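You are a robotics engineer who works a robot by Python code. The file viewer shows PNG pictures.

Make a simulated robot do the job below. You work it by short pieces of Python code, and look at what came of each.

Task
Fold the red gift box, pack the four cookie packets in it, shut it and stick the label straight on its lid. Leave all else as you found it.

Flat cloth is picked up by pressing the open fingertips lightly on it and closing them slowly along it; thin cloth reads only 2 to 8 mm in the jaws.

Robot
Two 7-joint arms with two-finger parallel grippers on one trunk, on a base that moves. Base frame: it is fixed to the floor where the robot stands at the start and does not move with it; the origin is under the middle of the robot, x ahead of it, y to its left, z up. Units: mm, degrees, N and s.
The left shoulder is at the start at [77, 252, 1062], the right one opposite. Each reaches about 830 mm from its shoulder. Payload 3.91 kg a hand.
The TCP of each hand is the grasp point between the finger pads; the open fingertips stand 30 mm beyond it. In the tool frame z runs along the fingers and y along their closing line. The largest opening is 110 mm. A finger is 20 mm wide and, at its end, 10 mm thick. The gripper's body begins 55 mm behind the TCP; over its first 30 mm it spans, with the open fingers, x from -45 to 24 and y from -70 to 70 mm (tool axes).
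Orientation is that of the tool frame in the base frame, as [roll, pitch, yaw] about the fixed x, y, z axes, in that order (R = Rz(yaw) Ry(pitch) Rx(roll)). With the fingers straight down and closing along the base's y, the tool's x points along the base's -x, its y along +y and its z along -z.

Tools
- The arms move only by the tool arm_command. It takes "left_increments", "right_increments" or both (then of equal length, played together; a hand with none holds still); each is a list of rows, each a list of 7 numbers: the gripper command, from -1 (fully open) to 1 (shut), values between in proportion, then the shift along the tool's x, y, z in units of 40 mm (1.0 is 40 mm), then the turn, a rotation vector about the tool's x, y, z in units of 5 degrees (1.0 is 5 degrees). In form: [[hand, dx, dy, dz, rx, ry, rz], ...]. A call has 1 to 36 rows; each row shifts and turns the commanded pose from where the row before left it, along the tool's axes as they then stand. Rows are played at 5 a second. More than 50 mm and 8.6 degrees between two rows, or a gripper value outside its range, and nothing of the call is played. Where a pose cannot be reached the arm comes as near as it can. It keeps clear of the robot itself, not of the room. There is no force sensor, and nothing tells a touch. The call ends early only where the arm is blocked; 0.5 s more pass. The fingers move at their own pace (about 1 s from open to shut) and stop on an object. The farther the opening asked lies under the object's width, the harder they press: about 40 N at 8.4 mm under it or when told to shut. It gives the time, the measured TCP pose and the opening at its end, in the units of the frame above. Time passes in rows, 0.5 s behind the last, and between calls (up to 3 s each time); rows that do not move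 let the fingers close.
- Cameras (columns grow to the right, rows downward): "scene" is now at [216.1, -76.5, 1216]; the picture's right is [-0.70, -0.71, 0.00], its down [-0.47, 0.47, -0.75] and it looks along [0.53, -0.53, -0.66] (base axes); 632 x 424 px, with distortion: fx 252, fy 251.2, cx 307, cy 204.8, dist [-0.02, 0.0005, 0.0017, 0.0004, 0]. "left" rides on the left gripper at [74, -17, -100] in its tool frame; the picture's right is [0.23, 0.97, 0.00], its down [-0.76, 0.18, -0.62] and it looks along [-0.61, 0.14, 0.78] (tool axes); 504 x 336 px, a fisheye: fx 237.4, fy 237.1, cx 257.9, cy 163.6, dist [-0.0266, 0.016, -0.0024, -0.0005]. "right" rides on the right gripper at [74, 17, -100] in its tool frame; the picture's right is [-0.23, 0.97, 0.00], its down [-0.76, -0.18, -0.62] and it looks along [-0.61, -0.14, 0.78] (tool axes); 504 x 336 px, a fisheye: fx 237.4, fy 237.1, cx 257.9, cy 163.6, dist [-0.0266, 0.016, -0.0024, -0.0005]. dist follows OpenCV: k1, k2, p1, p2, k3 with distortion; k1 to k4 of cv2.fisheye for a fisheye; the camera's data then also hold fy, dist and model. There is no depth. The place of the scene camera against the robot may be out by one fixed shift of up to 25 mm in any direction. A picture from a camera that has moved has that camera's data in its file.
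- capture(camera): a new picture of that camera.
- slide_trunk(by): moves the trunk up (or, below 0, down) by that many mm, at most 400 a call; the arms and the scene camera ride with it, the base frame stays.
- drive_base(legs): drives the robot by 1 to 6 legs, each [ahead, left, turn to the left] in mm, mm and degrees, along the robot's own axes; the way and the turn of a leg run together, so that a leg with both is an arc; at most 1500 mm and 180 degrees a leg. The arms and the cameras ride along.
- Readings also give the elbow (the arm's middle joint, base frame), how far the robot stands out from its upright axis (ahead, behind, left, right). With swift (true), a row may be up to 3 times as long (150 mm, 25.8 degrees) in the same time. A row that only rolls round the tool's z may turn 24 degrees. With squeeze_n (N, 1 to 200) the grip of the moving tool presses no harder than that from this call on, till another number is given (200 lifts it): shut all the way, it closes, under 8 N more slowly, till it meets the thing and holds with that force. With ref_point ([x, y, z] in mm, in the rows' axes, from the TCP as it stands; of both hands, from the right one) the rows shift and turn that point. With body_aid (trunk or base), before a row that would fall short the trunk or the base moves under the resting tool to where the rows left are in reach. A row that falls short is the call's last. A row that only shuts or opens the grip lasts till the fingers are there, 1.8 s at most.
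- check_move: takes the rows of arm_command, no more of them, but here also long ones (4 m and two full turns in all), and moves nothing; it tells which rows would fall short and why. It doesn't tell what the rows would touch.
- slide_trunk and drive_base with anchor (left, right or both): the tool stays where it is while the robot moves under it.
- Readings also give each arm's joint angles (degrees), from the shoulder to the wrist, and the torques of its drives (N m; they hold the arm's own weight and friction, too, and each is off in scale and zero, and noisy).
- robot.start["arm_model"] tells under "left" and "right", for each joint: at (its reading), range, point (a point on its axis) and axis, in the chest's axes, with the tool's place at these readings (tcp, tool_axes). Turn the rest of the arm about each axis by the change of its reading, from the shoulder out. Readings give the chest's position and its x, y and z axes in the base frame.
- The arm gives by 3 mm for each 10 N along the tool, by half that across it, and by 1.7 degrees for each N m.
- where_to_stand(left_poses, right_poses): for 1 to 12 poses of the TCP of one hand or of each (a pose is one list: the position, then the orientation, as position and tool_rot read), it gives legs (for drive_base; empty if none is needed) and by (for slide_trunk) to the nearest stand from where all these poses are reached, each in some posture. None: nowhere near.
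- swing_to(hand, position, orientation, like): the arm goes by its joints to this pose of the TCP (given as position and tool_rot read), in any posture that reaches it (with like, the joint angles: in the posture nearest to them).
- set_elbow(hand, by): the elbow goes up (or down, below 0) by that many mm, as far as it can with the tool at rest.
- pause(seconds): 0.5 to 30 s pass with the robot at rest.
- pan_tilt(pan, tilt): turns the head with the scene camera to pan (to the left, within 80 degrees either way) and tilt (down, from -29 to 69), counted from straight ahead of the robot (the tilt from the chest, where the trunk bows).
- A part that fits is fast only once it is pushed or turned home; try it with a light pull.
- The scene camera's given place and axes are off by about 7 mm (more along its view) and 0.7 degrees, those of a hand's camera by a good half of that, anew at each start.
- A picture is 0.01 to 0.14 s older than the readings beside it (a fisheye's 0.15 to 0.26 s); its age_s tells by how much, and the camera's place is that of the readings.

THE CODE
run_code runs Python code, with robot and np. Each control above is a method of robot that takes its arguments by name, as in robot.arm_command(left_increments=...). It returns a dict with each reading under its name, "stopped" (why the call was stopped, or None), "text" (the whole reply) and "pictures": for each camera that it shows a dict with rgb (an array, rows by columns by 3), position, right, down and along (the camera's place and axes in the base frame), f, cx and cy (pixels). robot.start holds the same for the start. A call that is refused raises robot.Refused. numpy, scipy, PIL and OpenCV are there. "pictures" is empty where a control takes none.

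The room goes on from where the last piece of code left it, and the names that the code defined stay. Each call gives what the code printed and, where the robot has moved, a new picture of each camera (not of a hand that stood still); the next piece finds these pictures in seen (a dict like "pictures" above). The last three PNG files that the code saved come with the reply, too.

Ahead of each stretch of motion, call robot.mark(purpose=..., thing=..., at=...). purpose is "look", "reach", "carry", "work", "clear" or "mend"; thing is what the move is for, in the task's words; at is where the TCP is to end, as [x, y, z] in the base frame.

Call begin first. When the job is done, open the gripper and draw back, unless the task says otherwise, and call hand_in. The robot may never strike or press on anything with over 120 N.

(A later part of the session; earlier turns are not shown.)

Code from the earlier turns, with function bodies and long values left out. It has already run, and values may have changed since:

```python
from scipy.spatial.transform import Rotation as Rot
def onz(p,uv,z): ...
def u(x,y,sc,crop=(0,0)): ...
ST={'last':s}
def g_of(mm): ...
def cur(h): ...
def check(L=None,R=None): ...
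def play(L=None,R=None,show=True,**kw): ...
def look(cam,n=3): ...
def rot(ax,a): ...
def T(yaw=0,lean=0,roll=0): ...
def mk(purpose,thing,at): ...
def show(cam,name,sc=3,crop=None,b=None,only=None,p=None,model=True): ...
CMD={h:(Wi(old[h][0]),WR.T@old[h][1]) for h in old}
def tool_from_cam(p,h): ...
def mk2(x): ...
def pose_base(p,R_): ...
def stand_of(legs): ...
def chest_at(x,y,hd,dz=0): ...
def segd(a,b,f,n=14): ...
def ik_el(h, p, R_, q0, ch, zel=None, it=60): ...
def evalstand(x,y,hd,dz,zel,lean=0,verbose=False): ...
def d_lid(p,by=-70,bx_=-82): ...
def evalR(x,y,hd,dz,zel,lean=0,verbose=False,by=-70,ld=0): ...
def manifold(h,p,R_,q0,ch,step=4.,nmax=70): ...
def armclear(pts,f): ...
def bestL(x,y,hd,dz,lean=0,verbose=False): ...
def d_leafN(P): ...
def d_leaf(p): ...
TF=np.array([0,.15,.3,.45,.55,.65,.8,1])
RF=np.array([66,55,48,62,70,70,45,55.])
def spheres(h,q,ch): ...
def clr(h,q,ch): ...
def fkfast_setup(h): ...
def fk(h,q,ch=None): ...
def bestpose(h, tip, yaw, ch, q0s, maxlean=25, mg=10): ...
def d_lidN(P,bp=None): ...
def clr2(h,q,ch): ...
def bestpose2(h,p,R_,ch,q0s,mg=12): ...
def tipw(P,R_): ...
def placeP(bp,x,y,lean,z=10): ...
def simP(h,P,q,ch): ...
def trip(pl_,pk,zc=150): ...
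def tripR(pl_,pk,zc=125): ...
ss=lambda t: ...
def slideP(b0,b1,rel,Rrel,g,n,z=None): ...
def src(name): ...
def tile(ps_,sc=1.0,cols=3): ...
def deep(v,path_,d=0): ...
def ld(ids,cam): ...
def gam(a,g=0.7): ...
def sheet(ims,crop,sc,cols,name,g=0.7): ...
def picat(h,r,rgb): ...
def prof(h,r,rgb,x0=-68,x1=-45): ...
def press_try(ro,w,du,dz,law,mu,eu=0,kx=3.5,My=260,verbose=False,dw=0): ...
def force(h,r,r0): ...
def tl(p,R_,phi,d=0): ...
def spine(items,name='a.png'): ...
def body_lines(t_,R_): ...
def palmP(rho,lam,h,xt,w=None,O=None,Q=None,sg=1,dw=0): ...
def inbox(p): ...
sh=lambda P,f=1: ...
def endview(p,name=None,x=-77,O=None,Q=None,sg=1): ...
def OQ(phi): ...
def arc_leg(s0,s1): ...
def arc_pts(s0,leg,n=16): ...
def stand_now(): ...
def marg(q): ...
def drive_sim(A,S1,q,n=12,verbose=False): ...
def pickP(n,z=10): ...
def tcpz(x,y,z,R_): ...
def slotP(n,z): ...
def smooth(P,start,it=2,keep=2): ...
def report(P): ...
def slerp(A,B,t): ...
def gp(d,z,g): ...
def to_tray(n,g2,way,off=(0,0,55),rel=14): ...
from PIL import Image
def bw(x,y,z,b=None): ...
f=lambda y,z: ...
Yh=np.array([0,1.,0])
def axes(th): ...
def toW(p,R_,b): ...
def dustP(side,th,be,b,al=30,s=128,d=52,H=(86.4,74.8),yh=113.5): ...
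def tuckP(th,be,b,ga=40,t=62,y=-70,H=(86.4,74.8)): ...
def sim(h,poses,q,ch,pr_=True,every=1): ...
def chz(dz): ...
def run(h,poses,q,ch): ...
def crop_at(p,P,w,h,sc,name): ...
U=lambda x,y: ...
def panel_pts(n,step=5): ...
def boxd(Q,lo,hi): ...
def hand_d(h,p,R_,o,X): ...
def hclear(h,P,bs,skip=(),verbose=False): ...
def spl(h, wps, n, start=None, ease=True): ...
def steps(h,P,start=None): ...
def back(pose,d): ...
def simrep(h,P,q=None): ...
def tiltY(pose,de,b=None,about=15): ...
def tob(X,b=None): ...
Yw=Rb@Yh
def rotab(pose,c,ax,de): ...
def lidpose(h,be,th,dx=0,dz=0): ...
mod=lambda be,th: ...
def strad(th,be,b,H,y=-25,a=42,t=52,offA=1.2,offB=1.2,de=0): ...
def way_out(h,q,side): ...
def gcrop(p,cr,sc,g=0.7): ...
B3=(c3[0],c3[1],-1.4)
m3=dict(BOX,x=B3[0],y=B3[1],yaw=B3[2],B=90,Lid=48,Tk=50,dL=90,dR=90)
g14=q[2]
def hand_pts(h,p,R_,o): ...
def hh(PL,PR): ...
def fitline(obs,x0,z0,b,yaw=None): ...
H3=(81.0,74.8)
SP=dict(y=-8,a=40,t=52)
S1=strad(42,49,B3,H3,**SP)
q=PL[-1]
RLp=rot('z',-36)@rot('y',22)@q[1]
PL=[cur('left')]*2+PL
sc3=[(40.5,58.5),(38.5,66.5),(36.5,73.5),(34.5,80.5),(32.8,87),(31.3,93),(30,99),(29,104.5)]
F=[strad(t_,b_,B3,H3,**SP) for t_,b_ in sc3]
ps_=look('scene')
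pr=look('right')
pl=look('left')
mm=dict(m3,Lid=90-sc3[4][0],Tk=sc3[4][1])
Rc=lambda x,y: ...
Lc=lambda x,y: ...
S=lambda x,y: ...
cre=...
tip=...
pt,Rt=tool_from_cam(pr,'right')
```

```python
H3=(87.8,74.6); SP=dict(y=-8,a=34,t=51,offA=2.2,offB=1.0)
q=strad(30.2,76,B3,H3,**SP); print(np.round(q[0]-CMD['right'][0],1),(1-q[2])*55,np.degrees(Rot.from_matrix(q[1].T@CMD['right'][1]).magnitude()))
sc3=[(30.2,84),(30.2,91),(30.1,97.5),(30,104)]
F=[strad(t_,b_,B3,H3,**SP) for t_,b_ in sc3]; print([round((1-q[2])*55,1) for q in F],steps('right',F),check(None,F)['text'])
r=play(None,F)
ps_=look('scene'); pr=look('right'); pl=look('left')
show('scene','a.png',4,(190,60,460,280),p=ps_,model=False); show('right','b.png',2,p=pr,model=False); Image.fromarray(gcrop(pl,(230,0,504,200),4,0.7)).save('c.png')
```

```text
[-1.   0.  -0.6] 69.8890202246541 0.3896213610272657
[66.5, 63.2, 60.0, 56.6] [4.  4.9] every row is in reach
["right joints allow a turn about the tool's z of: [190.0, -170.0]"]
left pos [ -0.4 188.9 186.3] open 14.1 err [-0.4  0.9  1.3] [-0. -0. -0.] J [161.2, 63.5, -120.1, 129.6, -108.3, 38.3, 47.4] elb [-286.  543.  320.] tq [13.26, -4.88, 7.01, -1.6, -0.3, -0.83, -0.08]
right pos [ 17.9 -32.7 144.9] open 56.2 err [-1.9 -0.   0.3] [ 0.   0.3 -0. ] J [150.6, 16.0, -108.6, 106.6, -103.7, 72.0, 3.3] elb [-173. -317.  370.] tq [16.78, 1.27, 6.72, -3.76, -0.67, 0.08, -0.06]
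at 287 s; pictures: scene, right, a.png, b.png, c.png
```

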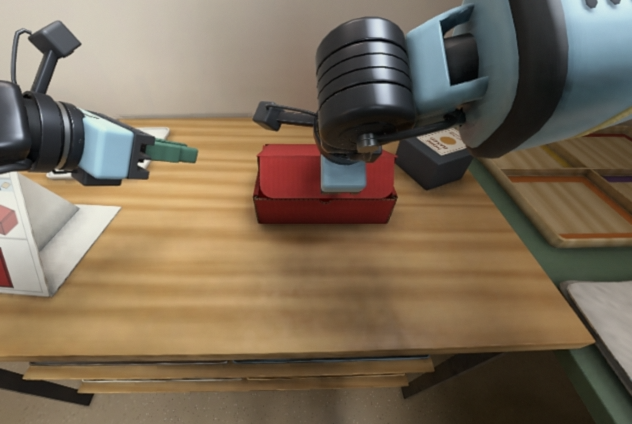

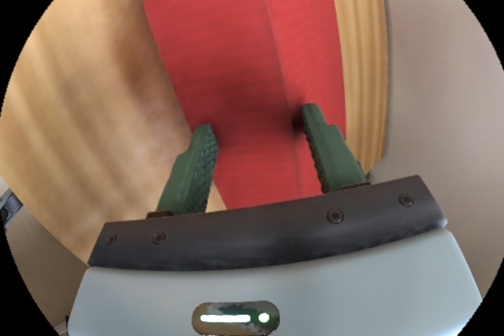

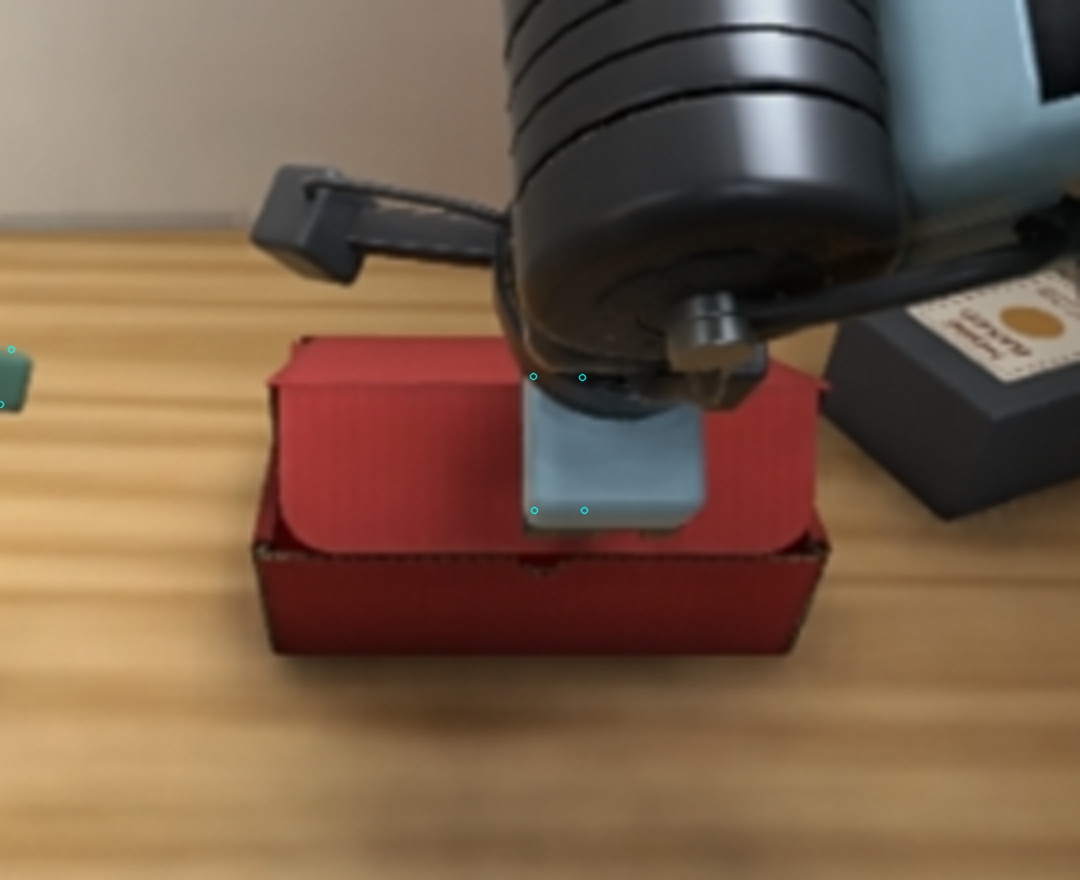

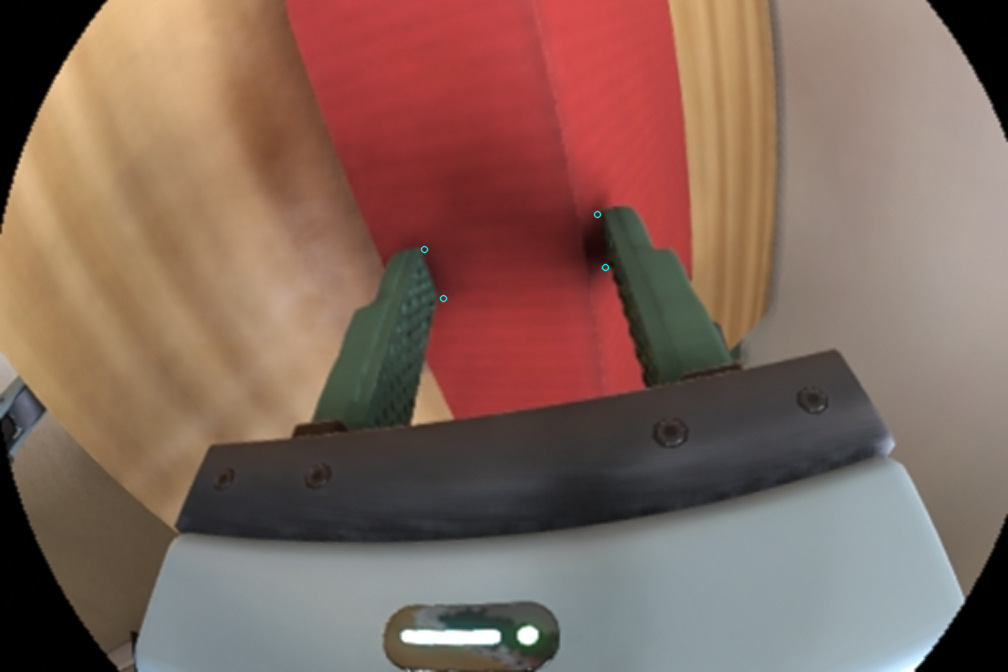

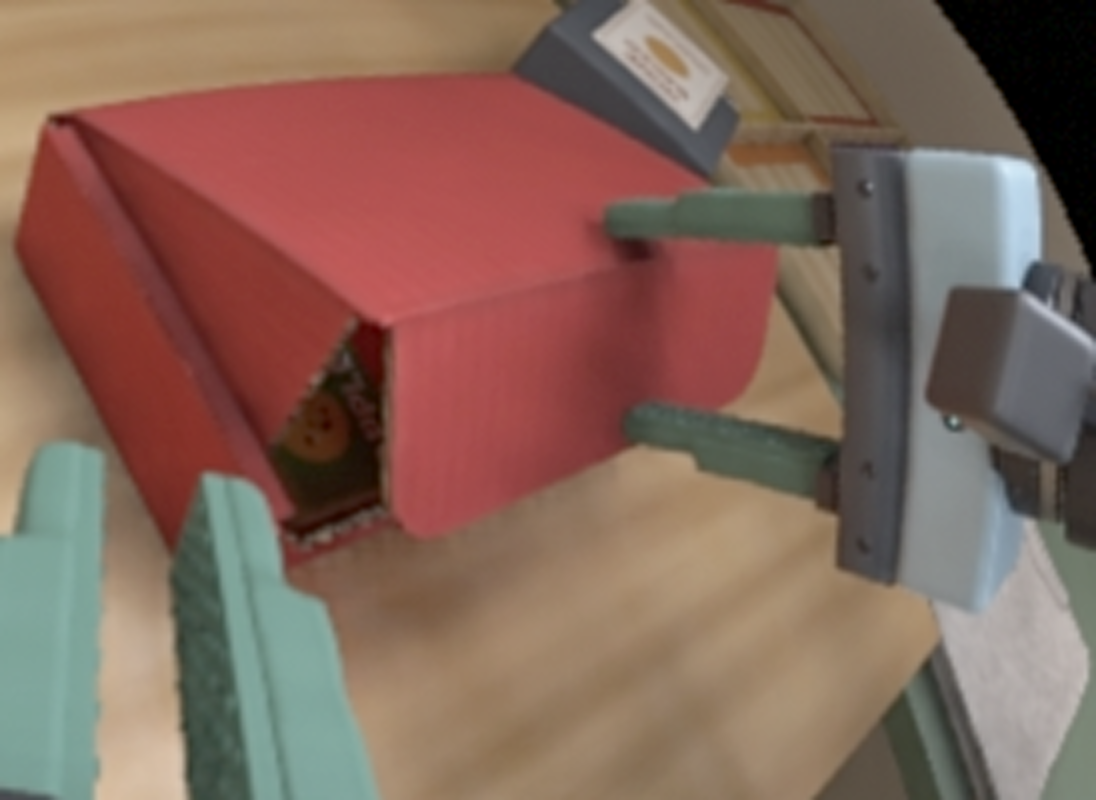

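```python
cre=fitline([Rc(538,5),Rc(560,130),Rc(585,265),Rc(605,385),Lc(392,319),Lc(520,286),Lc(620,265),S(275,383),S(500,384),S(822,384)],-25,145,B3); print('crease',cre)
tip=fitline([Rc(287,5),Rc(330,140),Rc(383,262),Rc(453,413),Lc(440,535),Lc(530,490),Lc(620,448),S(340,551),S(600,552),S(750,552)],-80,95,B3); print('tip',tip)
for o in [Rc(669,10),Rc(685,140),Rc(693,275),Lc(75,118),Lc(300,82),Lc(512,73),S(312,338),S(490,338)]: print('hinge',np.round(tob(onz(*o,76),B3),1))
for o in [Lc(300,546),Lc(385,513),S(272,555),S(500,557),S(812,556)]: print('Ftop',np.round(tob(onz(*o,73.5),B3),1))
for o in [S(275,654),S(550,654),S(790,654),Lc(15,245)]: print('Fbot',np.round(tob(onz(*o,0),B3),1))
pt,Rt=tool_from_cam(pr,'right'); print(pt-CMD['right'][0],[np.round(tob(pt+Rt@[0,s*28.1,30],B3),1) for s in(-1,1)])
print(B3,np.round(fk('left',np.array(ST['last']['left_joint angles']))[2][1]),np.round(fk('right',np.array(ST['last']['right_joint angles']))[2][1]))
```

```text
crease (array([-28.1, 140.3,   0.2]), array([ 0.8, -0.7, -0.8, -0.3, -0.2,  0.4,  0.4, -0.1, -0.2,  0.7]))
tip (array([-74.3,  90.7,   0.2]), array([-0.5, -1.9, -1. , -0.8,  0.1,  1.5,  2.1,  0.2,  0.1,  0.3]))
hinge [112.4  56.   76. ]
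hinge [112.6 -21.4  76. ]
hinge [ 114.6 -118.2   76. ]
hinge [104.5 114.   76. ]
hinge [108.6  15.7  76. ]
hinge [ 110.1 -113.6   76. ]
hinge [106.7 112.5  76. ]
hinge [107.7  16.3  76. ]
Ftop [-59.7 118.3  73.5]
Ftop [-60.1  86.4  73.5]
Ftop [-59.1 111.9  73.5]
Ftop [-59.7  14.7  73.5]
Ftop [ -57.9 -119.4   73.5]
Fbot [-52.6 120.9   0. ]
Fbot [-51.8 -12.    0. ]
Fbot [ -51.1 -128.9    0. ]
Fbot [109.2 122.2   0. ]
[-1.44 -0.08  1.47] [array([-63.2,  -8.2, 105.2]), array([-17.9,  -8. , 138.6])]
(np.float64(76.88295669419448), np.float64(-26.127810530044314), -1.4) [-441.  261.  225.] [-461. -242.  225.]
at 287 s; pictures: none, as the robot has not moved
```

```python
c4=bw(29,0,0,B3); B4=(c4[0],c4[1],-1.2); m4=dict(m3,x=B4[0],y=B4[1],yaw=B4[2],Lid=90-25.4,Tk=72.5,F=84)
def backP(b,ln=22,y=40,gap=0,up=0,dep=18,o=80):
    R_=T(180,-ln); tip=np.array([81.5+gap,y,75.5+up])+10*R_[:,0]+dep*R_[:,2]; return (*toW(tip-30*R_[:,2],R_,b),g_of(o))
def armsph(h,q):
    p,R_,pts,_=fk(h,q); s,e,w=pts[1],pts[3],pts[5]; sg=-1 if h=='left' else 1
    loc=np.array([[0,0,-190],[0,0,-145],[0,0,-115],[0,35,-82],[0,-35,-82],[74,17*sg,-107],[40,10*sg,-135]],float)
    return np.r_[e+(w-e)*TF[:,None],p+loc@R_.T],np.r_[RF,[58,48,45,36,36,26,15]]
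def aa(qL,qR):
    A,ra=armsph('left',qL); B_,rb=armsph('right',qR); D=np.linalg.norm(A[:,None]-B_[None],axis=2)-ra[:,None]-rb[None]; i,j=np.unravel_index(D.argmin(),D.shape); return round(D.min()),int(i),int(j)
qR=np.array(ST['last']['right_joint angles']); print(TF,RF)
for ln,y in [(16,45),(20,45),(24,45),(20,55)]:
    E=backP(B4,ln,y,gap=7); q=cur('left')
    PL=spl('left',[(np.array([95,150,165.]),slerp(q[1],E[1],0.55),g_of(50)),(E[0]+[-2,40,42],E[1],E[2]),E],None)+[backP(B4,ln,y,gap=0)]
    o=simrep('left',PL); print(ln,y,hclear('left',PL[:-1],m4),min(aa(k[0],qR) for k in o),check(PL,None)['text'])
```

```text
[0.   0.15 0.3  0.45 0.55 0.65 0.8  1.  ] [66. 55. 48. 62. 70. 70. 45. 55.]
left 11 steps [44.1  6.9] err 0.0 marg 11 leaf 89 minJ6 42 end [ 133.   -7. -114.   30.  -72.   74.   37.]
16 45 {'fB': (6.6, 9), 'fLid': (6.6, 9), 'fdL': (13.5, 9), 'fiL': (16.0, 8), 'fsL': (17.2, 8), 'bLid': (30.2, 9)} (-25, 4, 13) every row is in reach
left 10 steps [49.   7.5] err 0.0 marg 11 leaf 89 minJ6 42 end [ 135.   -3. -115.   41.  -76.   69.   44.]
20 45 {'fB': (6.3, 8), 'fLid': (6.3, 8), 'fdL': (13.3, 8), 'fiL': (16.6, 8), 'fsL': (17.4, 7), 'bLid': (25.2, 8)} (-17, 4, 13) every row is in reach
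left 10 steps [47.2  7.3] err 0.0 marg 11 leaf 90 minJ6 42 end [ 137.   -0. -116.   48.  -80.   65.   50.]
24 45 {'fB': (6.0, 8), 'fLid': (6.0, 8), 'fdL': (13.2, 8), 'fiL': (16.4, 8), 'fsL': (18.4, 7), 'bLid': (20.1, 8)} (-14, 4, 13) every row is in reach
left 10 steps [48.3  7.4] err 0.0 marg 11 leaf 90 minJ6 42 end [ 136.   -1. -115.   43.  -76.   69.   44.]
20 55 {'fB': (6.3, 8), 'fLid': (6.3, 8), 'fdL': (7.7, 8), 'fiL': (9.9, 8), 'fsL': (12.1, 8), 'bLid': (25.2, 8)} (-8, 4, 13) every row is in reach
at 287 s; pictures: scene
```

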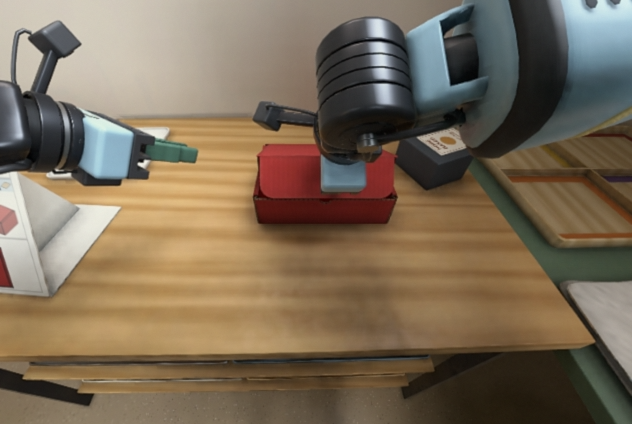

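```python
def backP(b,ln=22,y=40,gap=0,up=0,dep=20,o=100,ro=10):
    R1=T(180,-ln); tip=np.array([81.5+gap,y,75.5+up])+10*R1[:,0]+dep*R1[:,2]; R_=Rot.from_rotvec(-R1[:,0]*np.radians(ro)).as_matrix()@R1
    return (*toW(tip-30*R_[:,2],R_,b),g_of(o))
for ln,y,ro,dep in [(22,45,10,21),(22,45,14,23),(26,45,14,23),(22,45,20,10),(25,45,24,6)]:
    E=backP(B4,ln,y,gap=7,ro=ro,dep=dep); q=cur('left')
    PL=spl('left',[(np.array([100,150,160.]),slerp(q[1],E[1],0.55),g_of(70)),(E[0]+[-2,40,42],E[1],E[2]),E],11)+[backP(B4,ln,y,gap=0,ro=ro,dep=dep),backP(B4,ln,y,gap=-24,ro=ro,dep=dep)]
    o=simrep('left',PL); print(ln,y,ro,np.round(tob(E[0]-190*E[1][:,2],B4)),hclear('left',PL[:-2],m4),min(aa(k[0],qR) for k in o),check(PL,None)['text'])
```

```text
left 13 steps [36.5  5.6] err 0.0 marg 11 leaf 73 minJ6 40 end [ 139.    8. -115.   62.  -75.   57.   50.]
22 45 10 [ 24.  83. 261.] {'fB': (6.0, 10), 'fLid': (6.0, 10), 'fdL': (7.4, 10), 'fsL': (7.9, 10), 'fiL': (8.8, 10), 'bLid': (13.2, 10)} (12, 5, 13) every row is in reach
left 13 steps [35.9  5.6] err 0.0 marg 11 leaf 67 minJ6 40 end [ 138.   11. -115.   63.  -73.   54.   48.]
22 45 14 [ 26.  98. 256.] {'fB': (6.0, 10), 'fLid': (6.0, 10), 'fsL': (6.2, 10), 'fdL': (7.4, 10), 'fiL': (8.8, 10), 'bdL': (9.3, 10)} (24, 5, 13) every row is in reach
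left 13 steps [34.9  5.4] err 0.0 marg 12 leaf 67 minJ6 40 end [ 139.   12. -116.   68.  -79.   50.   53.]
26 45 14 [ 14.  98. 251.] {'bLid': (5.3, 10), 'bdL': (5.3, 10), 'fB': (5.8, 10), 'fLid': (5.8, 10), 'fsL': (6.0, 10), 'fdL': (7.1, 10)} (22, 5, 13) every row is in reach
left 13 steps [34.8  5.4] err 0.0 marg 12 leaf 57 minJ6 39 end [ 138.   14. -114.   66.  -70.   50.   45.]
22 45 20 [ 24. 120. 262.] {'fB': (6.0, 10), 'fLid': (6.0, 10), 'fsL': (6.1, 10), 'fdL': (7.4, 10), 'fiL': (8.8, 10), 'bLid': (14.4, 10)} (43, 5, 13) every row is in reach
left 13 steps [33.7  5.2] err 0.0 marg 12 leaf 50 minJ6 39 end [ 139.   18. -114.   71.  -71.   44.   45.]
25 45 24 [ 15. 134. 256.] {'fsL': (5.7, 10), 'fB': (5.9, 10), 'fLid': (5.9, 10), 'fdL': (7.2, 10), 'fiL': (8.6, 10), 'bdL': (11.6, 10)} (54, 5, 13) every row is in reach
at 287 s; pictures: scene
```

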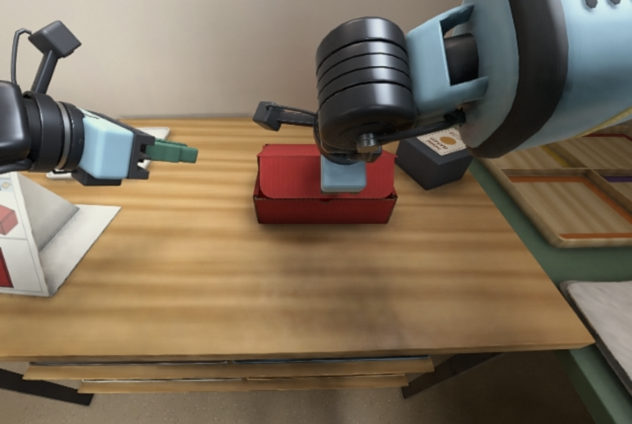

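```python
BK=dict(ln=20,y=40,ro=15,dep=22,o=100)
E=backP(B4,gap=7,**BK); q=cur('left')
PL=spl('left',[(np.array([105,150,162.]),slerp(q[1],E[1],0.55),g_of(75)),(E[0]+[-1,40,44],E[1],E[2]),E],11)+[backP(B4,gap=1,**BK)]
o=simrep('left',PL); print(hclear('left',PL[:-1],m4),min(aa(k[0],qR) for k in o),check(PL,None)['text'])
mk('reach','red gift box',PL[-1][0])
r=play(PL,None); R_pre=r
ps_=look('scene'); pr=look('right'); pl=look('left')
show('scene','a.png',4,(190,60,460,280),p=ps_,model=False); show('right','b.png',2,p=pr,model=False); show('left','c.png',2,p=pl,b=m4,only=['B','Lid'])
print(tool_from_cam(pl,'left')[0]-CMD['left'][0])
```

```text
left 12 steps [36.7  5.7] err 0.0 marg 11 leaf 65 minJ6 40 end [ 134.    6. -112.   49.  -68.   58.   38.]
{'fB': (6.1, 10), 'fLid': (6.1, 10), 'fdL': (7.5, 10), 'fsL': (8.7, 10), 'fiL': (9.0, 10), 'bLid': (10.5, 10)} (25, 5, 13) every row is in reach
["left joints allow a turn about the tool's z of: [210.0, -140.0]"]
left pos [197.9  18.1  87.4] open 100.0 err [ 1.6 -1.   1.9] [ 0.1 -0.1  0. ] J [131.8, 6.0, -105.4, 48.1, -74.9, 61.2, 39.0] elb [-111.  256.  271.] tq [22.93, 0.21, 6.09, -1.16, 0.25, -0.36, -0.19]
right pos [ 18.  -32.7 144.8] open 56.2 err [-1.8  0.   0.2] [ 0.   0.4 -0. ] J [150.7, 16.0, -108.5, 106.5, -103.5, 72.1, 3.1] elb [-171. -318.  370.] tq [16.37, 1.53, 6.56, -3.66, -0.71, -0.08, -0.03]
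[0.07 0.18 2.33]
at 289 s; pictures: scene, left, a.png, b.png, c.png
```

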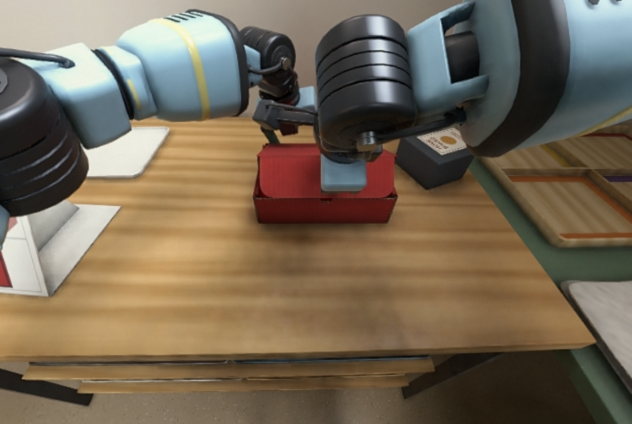

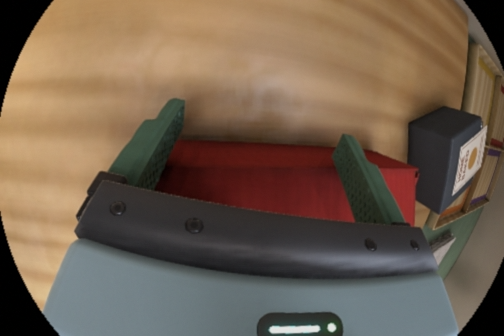

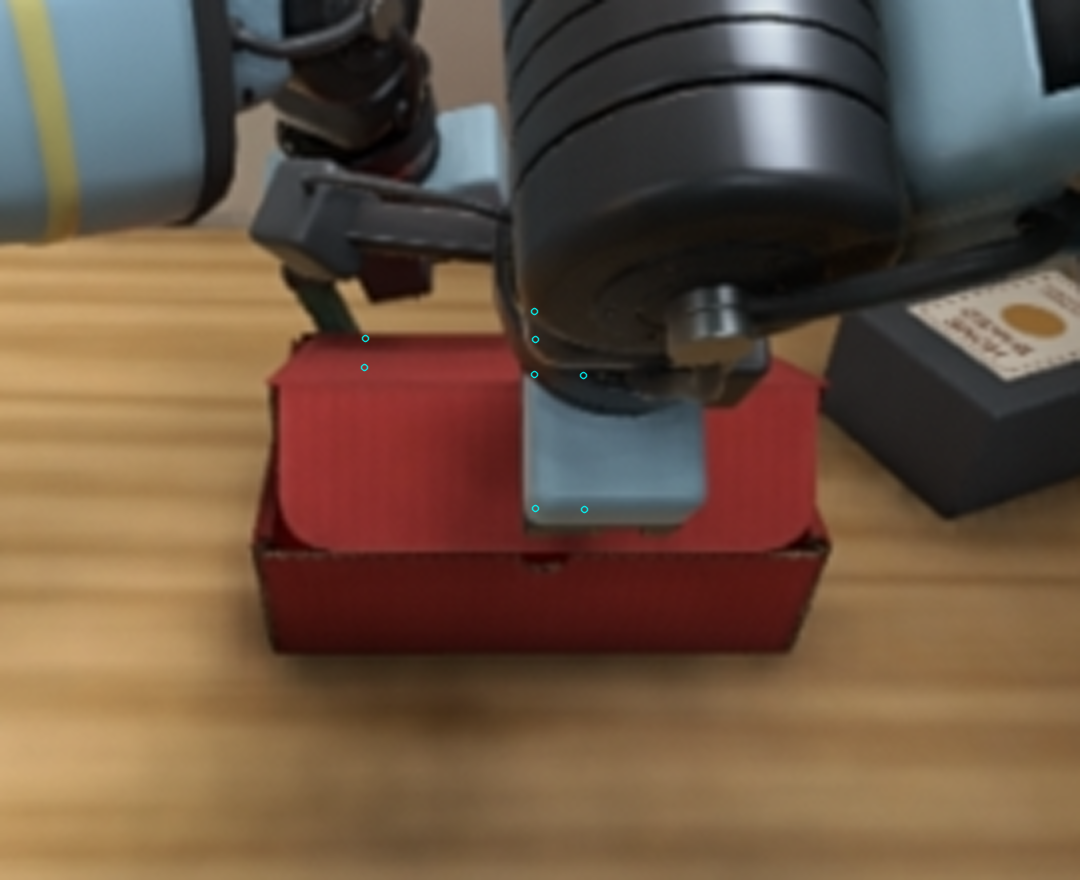

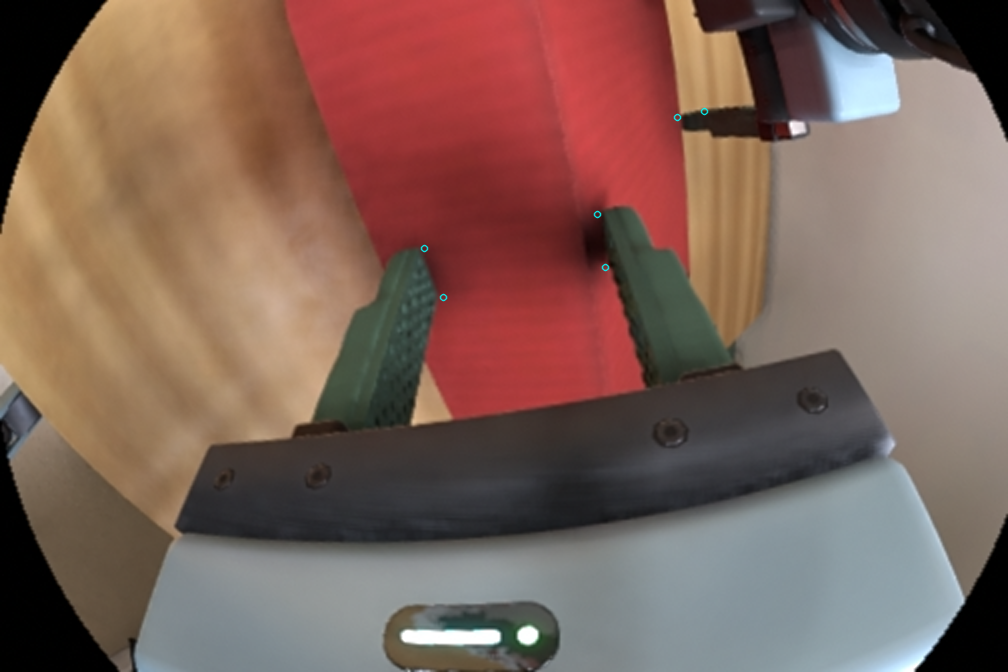

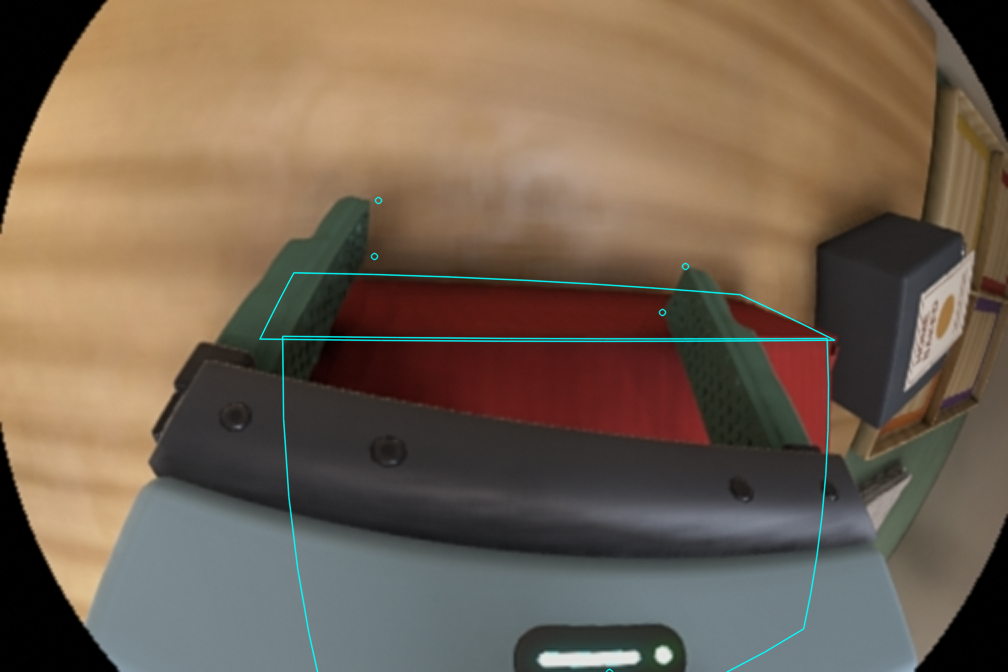

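```python
BK['dep']=27
PL=[backP(B4,gap=g_,**BK) for g_ in(0.5,-4,-9,-14)]
mk('work','tuck flap of the red gift box',PL[-1][0])
r=play(PL,None); print(force('left',r,R_pre),force('right',r,R_pre))
ps_=look('scene'); pr=look('right'); pl=look('left')
show('scene','a.png',4,(190,60,460,280),p=ps_,model=False); show('right','b.png',2,p=pr,model=False); show('left','c.png',2,p=pl,model=False);
```

```text
["left joints allow a turn about the tool's z of: [210.0, -130.0]"]
left pos [184.1  20.4  84. ] open 99.8 err [1.  1.  3.2] [-0.  -0.3  0.5] J [133.6, 8.8, -108.3, 55.1, -74.6, 58.5, 43.4] elb [-114.  272.  281.] tq [20.08, -0.88, 5.63, 0.67, 0.74, 0.25, -0.29]
right pos [ 16.8 -32.4 144. ] open 56.4 err [-3.   0.3 -0.6] [-0.1  0.2  0.3] J [150.6, 16.0, -108.6, 106.9, -103.8, 72.1, 3.3] elb [-170. -319.  370.] tq [17.09, 1.99, 6.79, -4.42, -1.16, -0.11, 0.0]
[-3.59 -0.54 -3.45] [2.13 0.22 1.12]
at 291 s; pictures: scene, left, a.png, b.png, c.png
```

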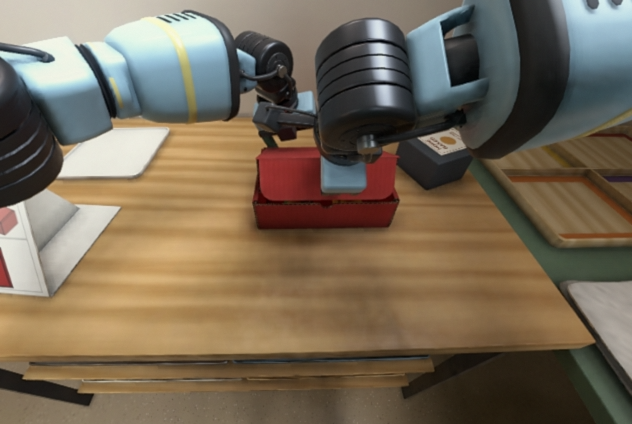

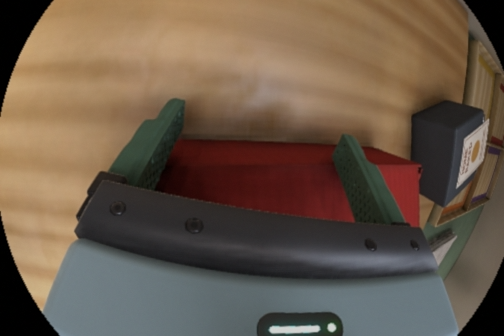

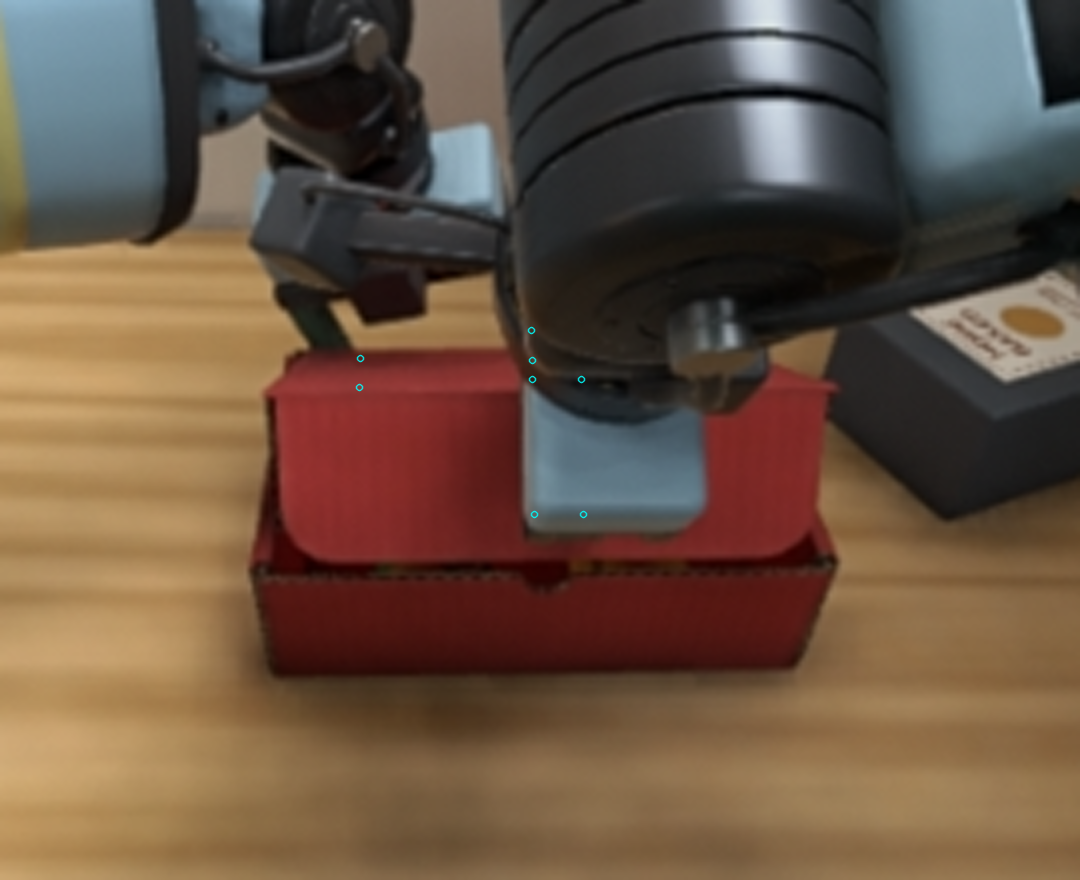

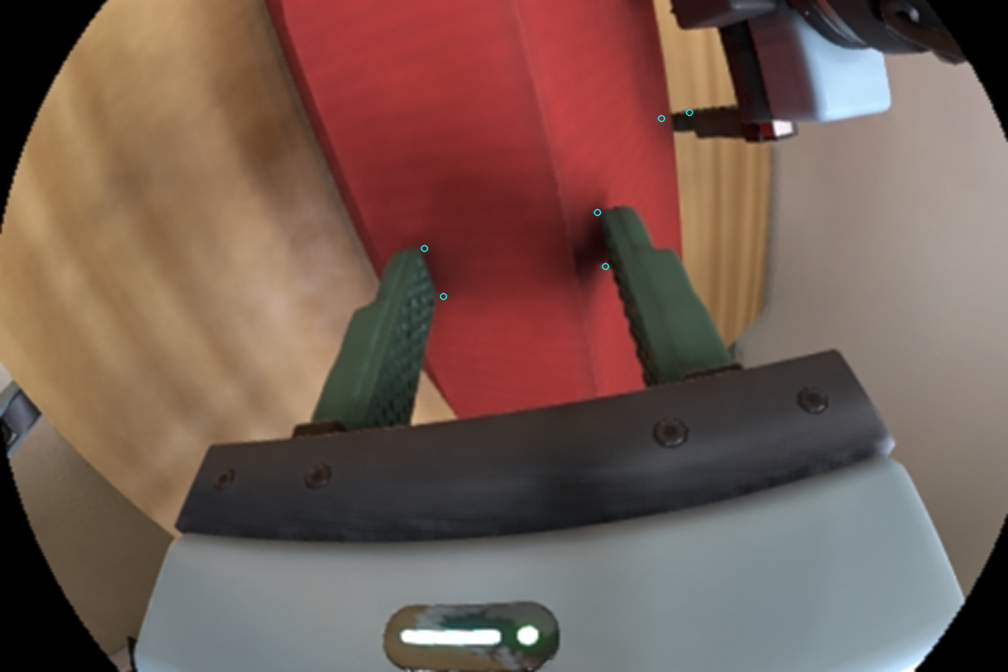

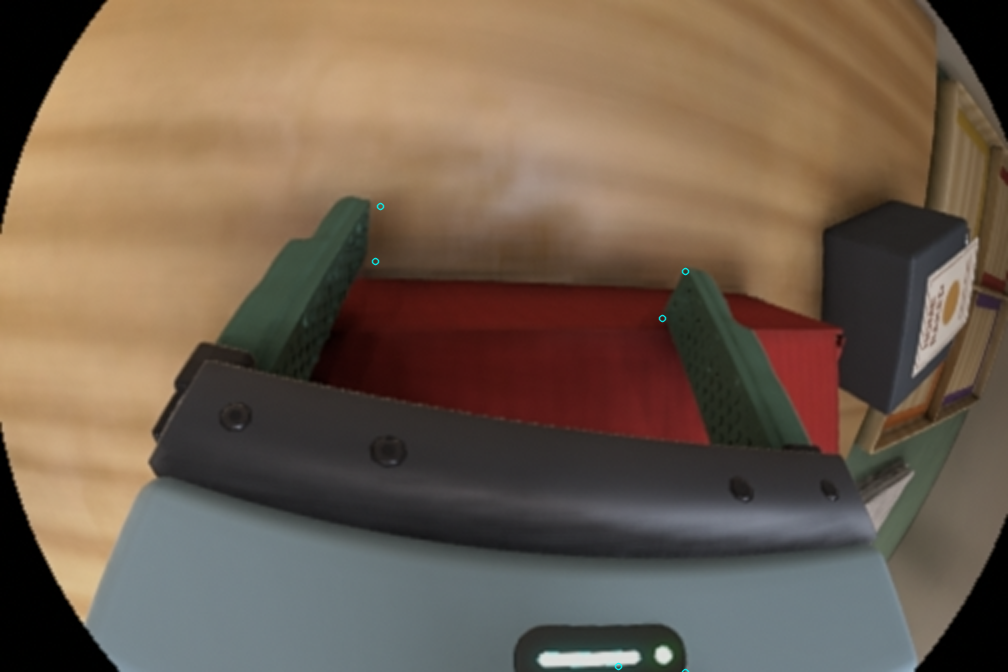

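```python
Image.fromarray(gcrop(pr,(110,0,300,220),4,0.7)).save('a.png')
print('crease',fitline([Rc(515,5),Rc(543,130),Rc(572,255),Rc(597,390),S(272,393),S(500,391),S(830,388)],-40,145,B3))
print('tip',fitline([Rc(281,5),Rc(325,135),Rc(378,262),S(340,561),S(500,561),S(750,560)],-75,85,B3))
print('Ftop',fitline([Rc(265,5),Rc(318,148),Rc(372,275),S(272,577),S(500,576),S(815,570)],-72,73,B3))
for o in [S(272,577),S(500,576),S(815,570)]: print('Ftop',np.round(tob(onz(*o,73.5),B3),1))
for o in [S(275,674),S(550,671),S(795,667)]: print('Fbot',np.round(tob(onz(*o,0),B3),1))
for o in [(pl,u(360,331,2)),(pl,u(640,331,2)),(pl,u(835,331,2)),Rc(655,10),Rc(672,140)]: print('hinge',np.round(tob(onz(*o,76),B3),1))
pt,Rt=tool_from_cam(pr,'right'); print(pt-CMD['right'][0],[np.round(tob(pt+Rt@[0,s*28.1,30],B3),1) for s in(-1,1)])
```

```text
crease (array([-37.7, 143.8,   1.4]), array([ 0.5, -0.3,  0. , -0.2, -0.2, -0.2,  0.3]))
tip (array([-78. ,  89.4,   0.4]), array([ 0.5, -0.3, -0.1, -0.1, -0.2,  0.3]))
Ftop (array([-80.4,  84.2,   1.2]), array([ 0.6,  0.1, -0.7, -0.1, -0.6,  0.7]))
Ftop [-72.3 109.9  73.5]
Ftop [-71.1  14.8  73.5]
Ftop [ -66.5 -118.6   73.5]
Fbot [-64.9 119.1   0. ]
Fbot [-62.4 -11.5   0. ]
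Fbot [ -59.2 -129.5    0. ]
hinge [99.7 94.2 76. ]
hinge [101.6   9.3  76. ]
hinge [ 103.9 -108.3   76. ]
hinge [97.4 57.1 76. ]
hinge [ 97.6 -17.3  76. ]
[-2.68 -0.01  0.91] [array([-64.5,  -8.2, 104.7]), array([-19.2,  -8. , 137.9])]
at 291 s; pictures: a.png
```

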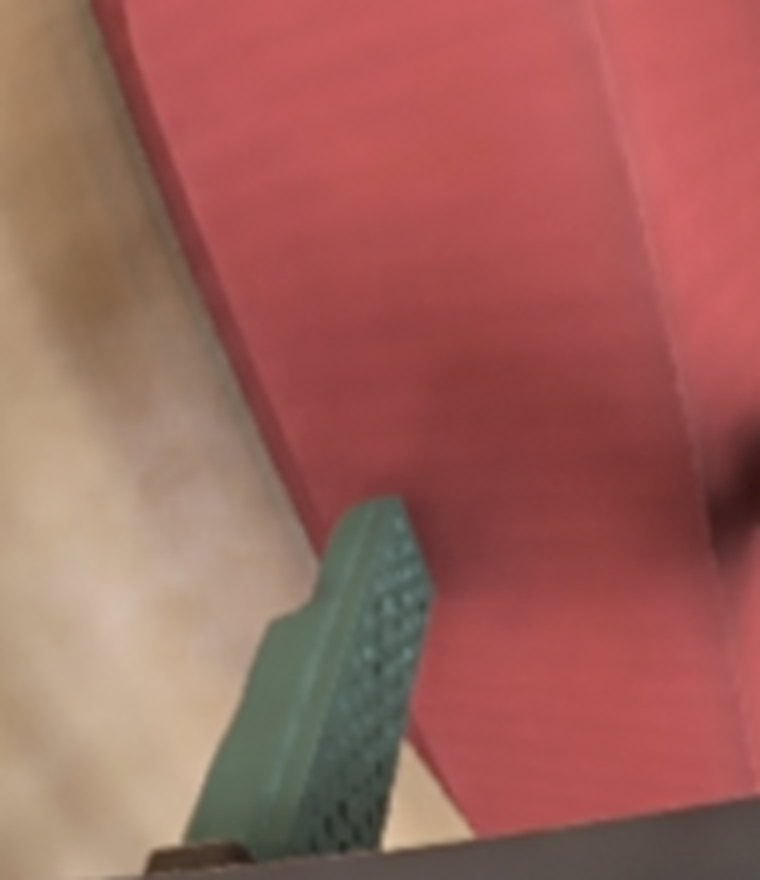

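```python
PL=[]
for g_,yw,dp in((-18,-0.4,28),(-22.5,-0.8,29),(-27,-1.2,29.5)):
    BK['dep']=dp; q=backP(B4,gap=g_,**BK); PL.append((*rotab(q[:2],bw(60,90,0,B4),[0,0,1],yw),q[2]))
r=play(PL,None); print(force('left',r,R_pre),force('right',r,R_pre))
ps_=look('scene'); pr=look('right'); pl=look('left')
show('scene','a.png',4,(190,60,460,280),p=ps_,model=False); Image.fromarray(gcrop(pr,(110,0,380,220),4,0.7)).save('b.png'); show('left','c.png',2,p=pl,model=False);
```

```text
["left joints allow a turn about the tool's z of: [210.0, -130.0]"]
left pos [172.   20.6  82.5] open 100.1 err [2.  1.1 4.1] [-0.7 -0.4  1. ] J [134.4, 11.1, -108.7, 60.6, -75.7, 56.8, 46.1] elb [-112.  281.  286.] tq [16.98, -1.18, 4.46, 1.95, 0.58, 1.11, -0.75]
right pos [ 16.4 -32.2 144.2] open 56.4 err [-3.4  0.6 -0.4] [0.  0.3 0.3] J [150.6, 16.0, -108.6, 106.9, -103.7, 72.1, 3.3] elb [-170. -319.  370.] tq [17.02, 2.29, 6.46, -4.64, -1.19, 0.04, -0.05]
[-5.7   0.82 -7.75] [ 2.6  -0.53  0.88]
at 291 s; pictures: scene, left, a.png, b.png, c.png
```

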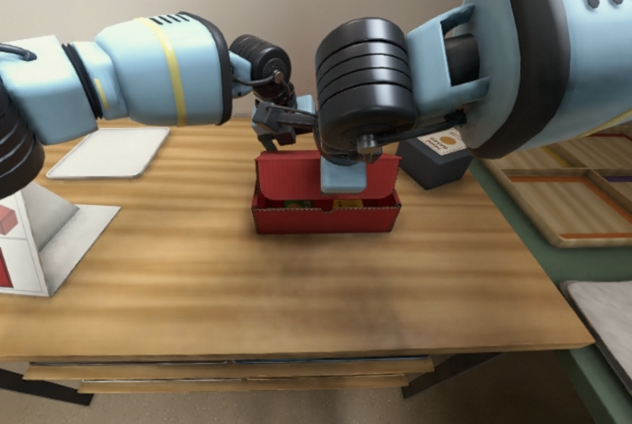

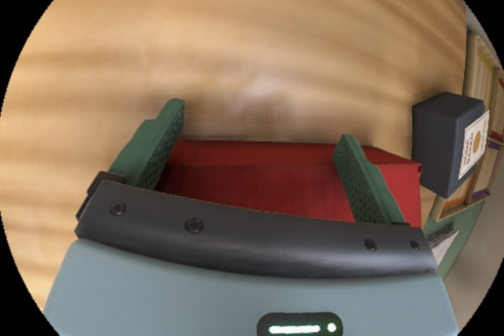

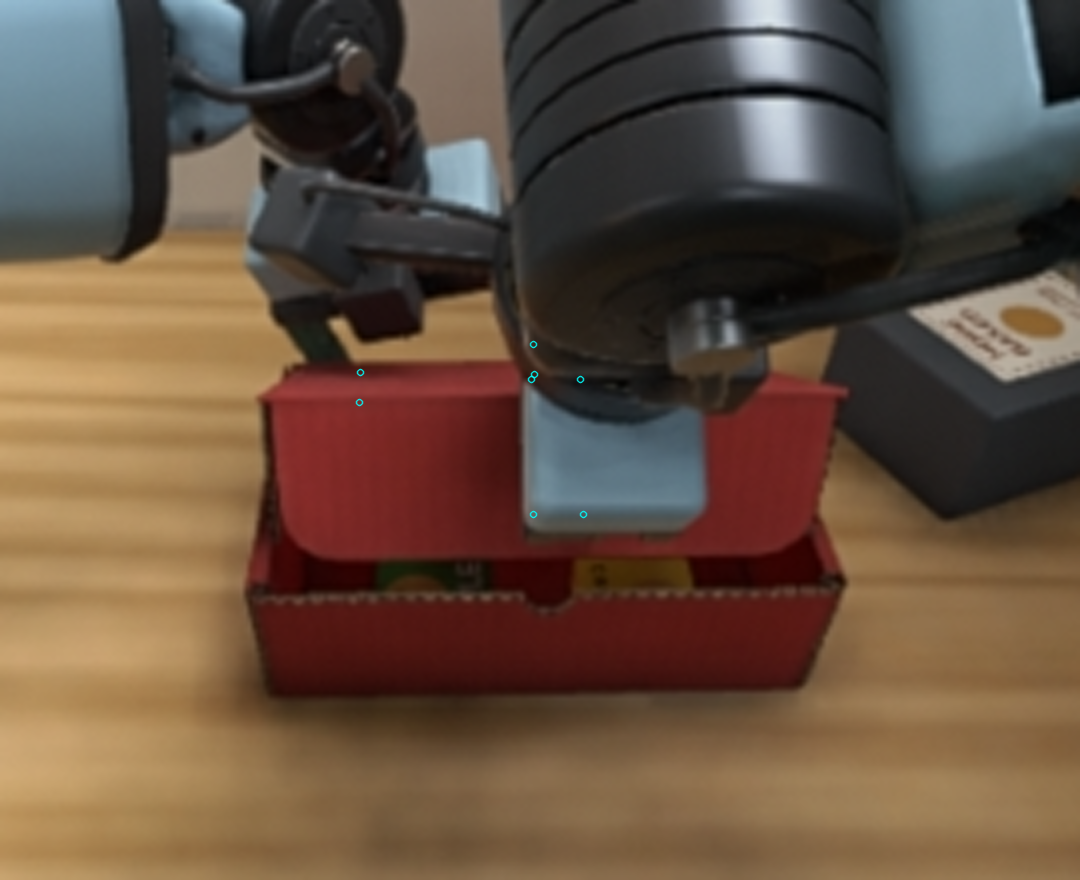

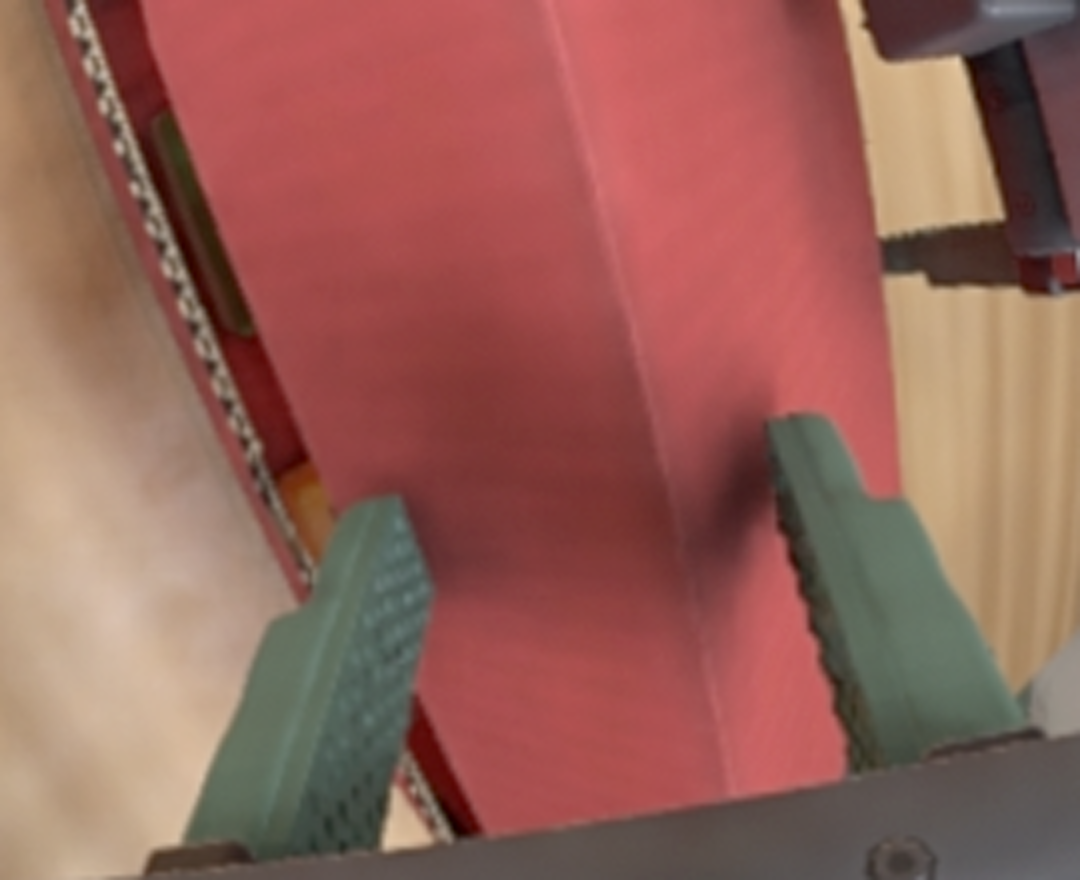

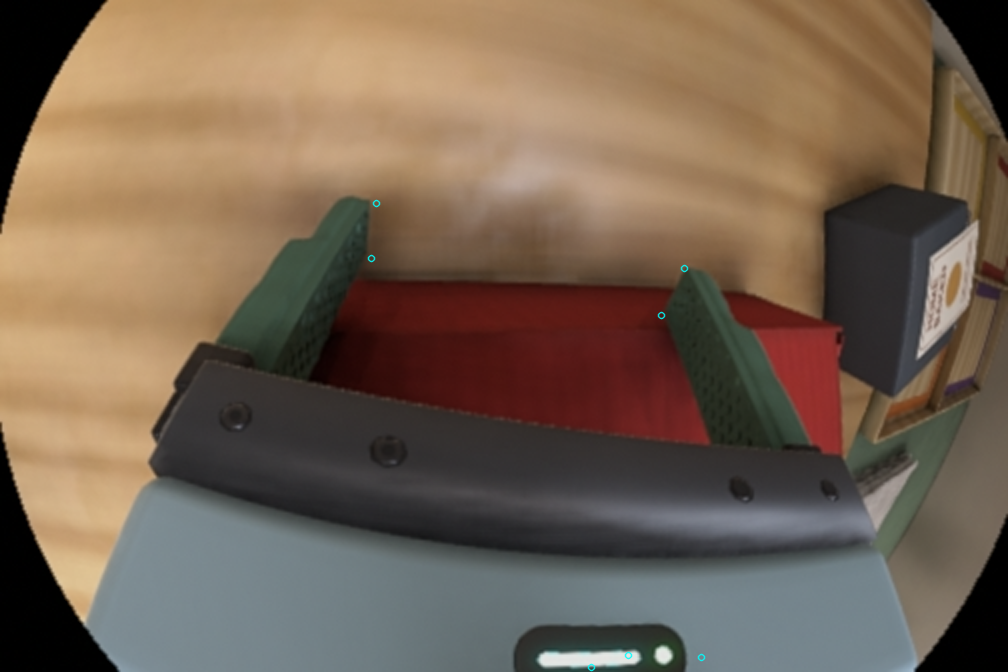

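```python
Rz4=lambda x,y:(pr,u(x,y,4,(110,0)))
print('crease',fitline([Rz4(545,5),Rz4(620,280),Rz4(685,550),Rz4(728,785),S(265,400),S(500,397),S(845,391)],-48,148,B3))
print('tip',fitline([Rz4(155,60),Rz4(240,285),Rz4(328,500),Rz4(480,830),S(340,558),S(500,557),S(750,555)],-75,85,B3))
for o in [Rz4(72,5),Rz4(190,310),Rz4(305,575),Rz4(445,835),S(270,601),S(500,597),S(820,592)]: print('Ftop',np.round(tob(onz(*o,73.5),B3),1))
for o in [S(272,695),S(550,691),S(803,686)]: print('Fbot',np.round(tob(onz(*o,0),B3),1))
for o in [(pl,u(360,333,2)),(pl,u(640,331,2)),(pl,u(835,329,2)),Rz4(838,10),Rz4(872,200),Rz4(900,480)]: print('hinge',np.round(tob(onz(*o,76),B3),1))
pt,Rt=tool_from_cam(pr,'right'); print(pt-CMD['right'][0],[np.round(tob(pt+Rt@[0,s*28.1,30],B3),1) for s in(-1,1)])
```

```text
crease (array([-44.8, 146.2,   1.7]), array([ 0.4,  0.4,  0.3, -1.1, -0.4, -0.4,  0.7]))
tip (array([-74.8,  88.5,   0.9]), array([-0. ,  0.2,  0. , -0.2, -0.1, -0.1,  0.2]))
Ftop [-83.1  98.8  73.5]
Ftop [-81.9  40.4  73.5]
Ftop [-81.6 -16.3  73.5]
Ftop [-78.8 -96.1  73.5]
Ftop [-86.2 108.9  73.5]
Ftop [-83.4  15.1  73.5]
Ftop [ -79.5 -117.6   73.5]
Fbot [-77.6 118.8   0. ]
Fbot [-74.6 -10.8   0. ]
Fbot [ -71.  -130.7    0. ]
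hinge [87.4 93.1 76. ]
hinge [88.5  8.9 76. ]
hinge [  90.  -109.9   76. ]
hinge [84.8 61.3 76. ]
hinge [86.8  9.  76. ]
hinge [ 88.1 -78.3  76. ]
[-3.16  0.25  1.19] [array([-65. ,  -7.9, 104.9]), array([-19.7,  -7.7, 138.1])]
at 291 s; pictures: none, as the robot has not moved
```

```python
HC=bw(86.5,0,74.8,B3); Yw=rot('z',B3[2]+1.0)@Yh; q0=cur('right')
F=[(*rotab((q0[0]+[dx,0,0],q0[1]),HC,-Yw,de),q0[2]) for de,dx in((2,1.2),(5,1.8),(8,1.8))]
print(check(None,F)['text'])
mk('work','lid of the red gift box',F[-1][0])
r=play(None,F); print(force('left',r,R_pre),force('right',r,R_pre))
ps_=look('scene'); pr=look('right')
Image.fromarray(gcrop(ps_,(230,120,420,250),6,0.7)).save('a.png'); Image.fromarray(gcrop(pr,(110,0,380,220),4,0.7)).save('b.png')
```

```text
every row is in reach
["right joints allow a turn about the tool's z of: [200.0, -190.0]"]
left pos [171.7  20.6  82.4] open 100.0 err [1.7 1.  4. ] [-0.9 -0.3  1. ] J [134.3, 11.2, -108.7, 60.6, -75.6, 56.8, 46.0] elb [-112.  281.  286.] tq [17.56, -1.92, 4.31, 1.06, 0.51, 0.9, -0.61]
right pos [ 11.4 -31.9 123.5] open 56.1 err [-1.9  0.8 -0.7] [-0.1  0.5  0.3] J [150.2, 14.9, -112.7, 113.0, -115.9, 71.9, 14.3] elb [-168. -312.  371.] tq [16.1, 1.48, 6.24, -3.74, -0.91, 0.26, 0.01]
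[-4.25 -0.06 -7.52] [ 0.89 -0.83 -0.19]
at 292 s; pictures: scene, right, a.png, b.png
```

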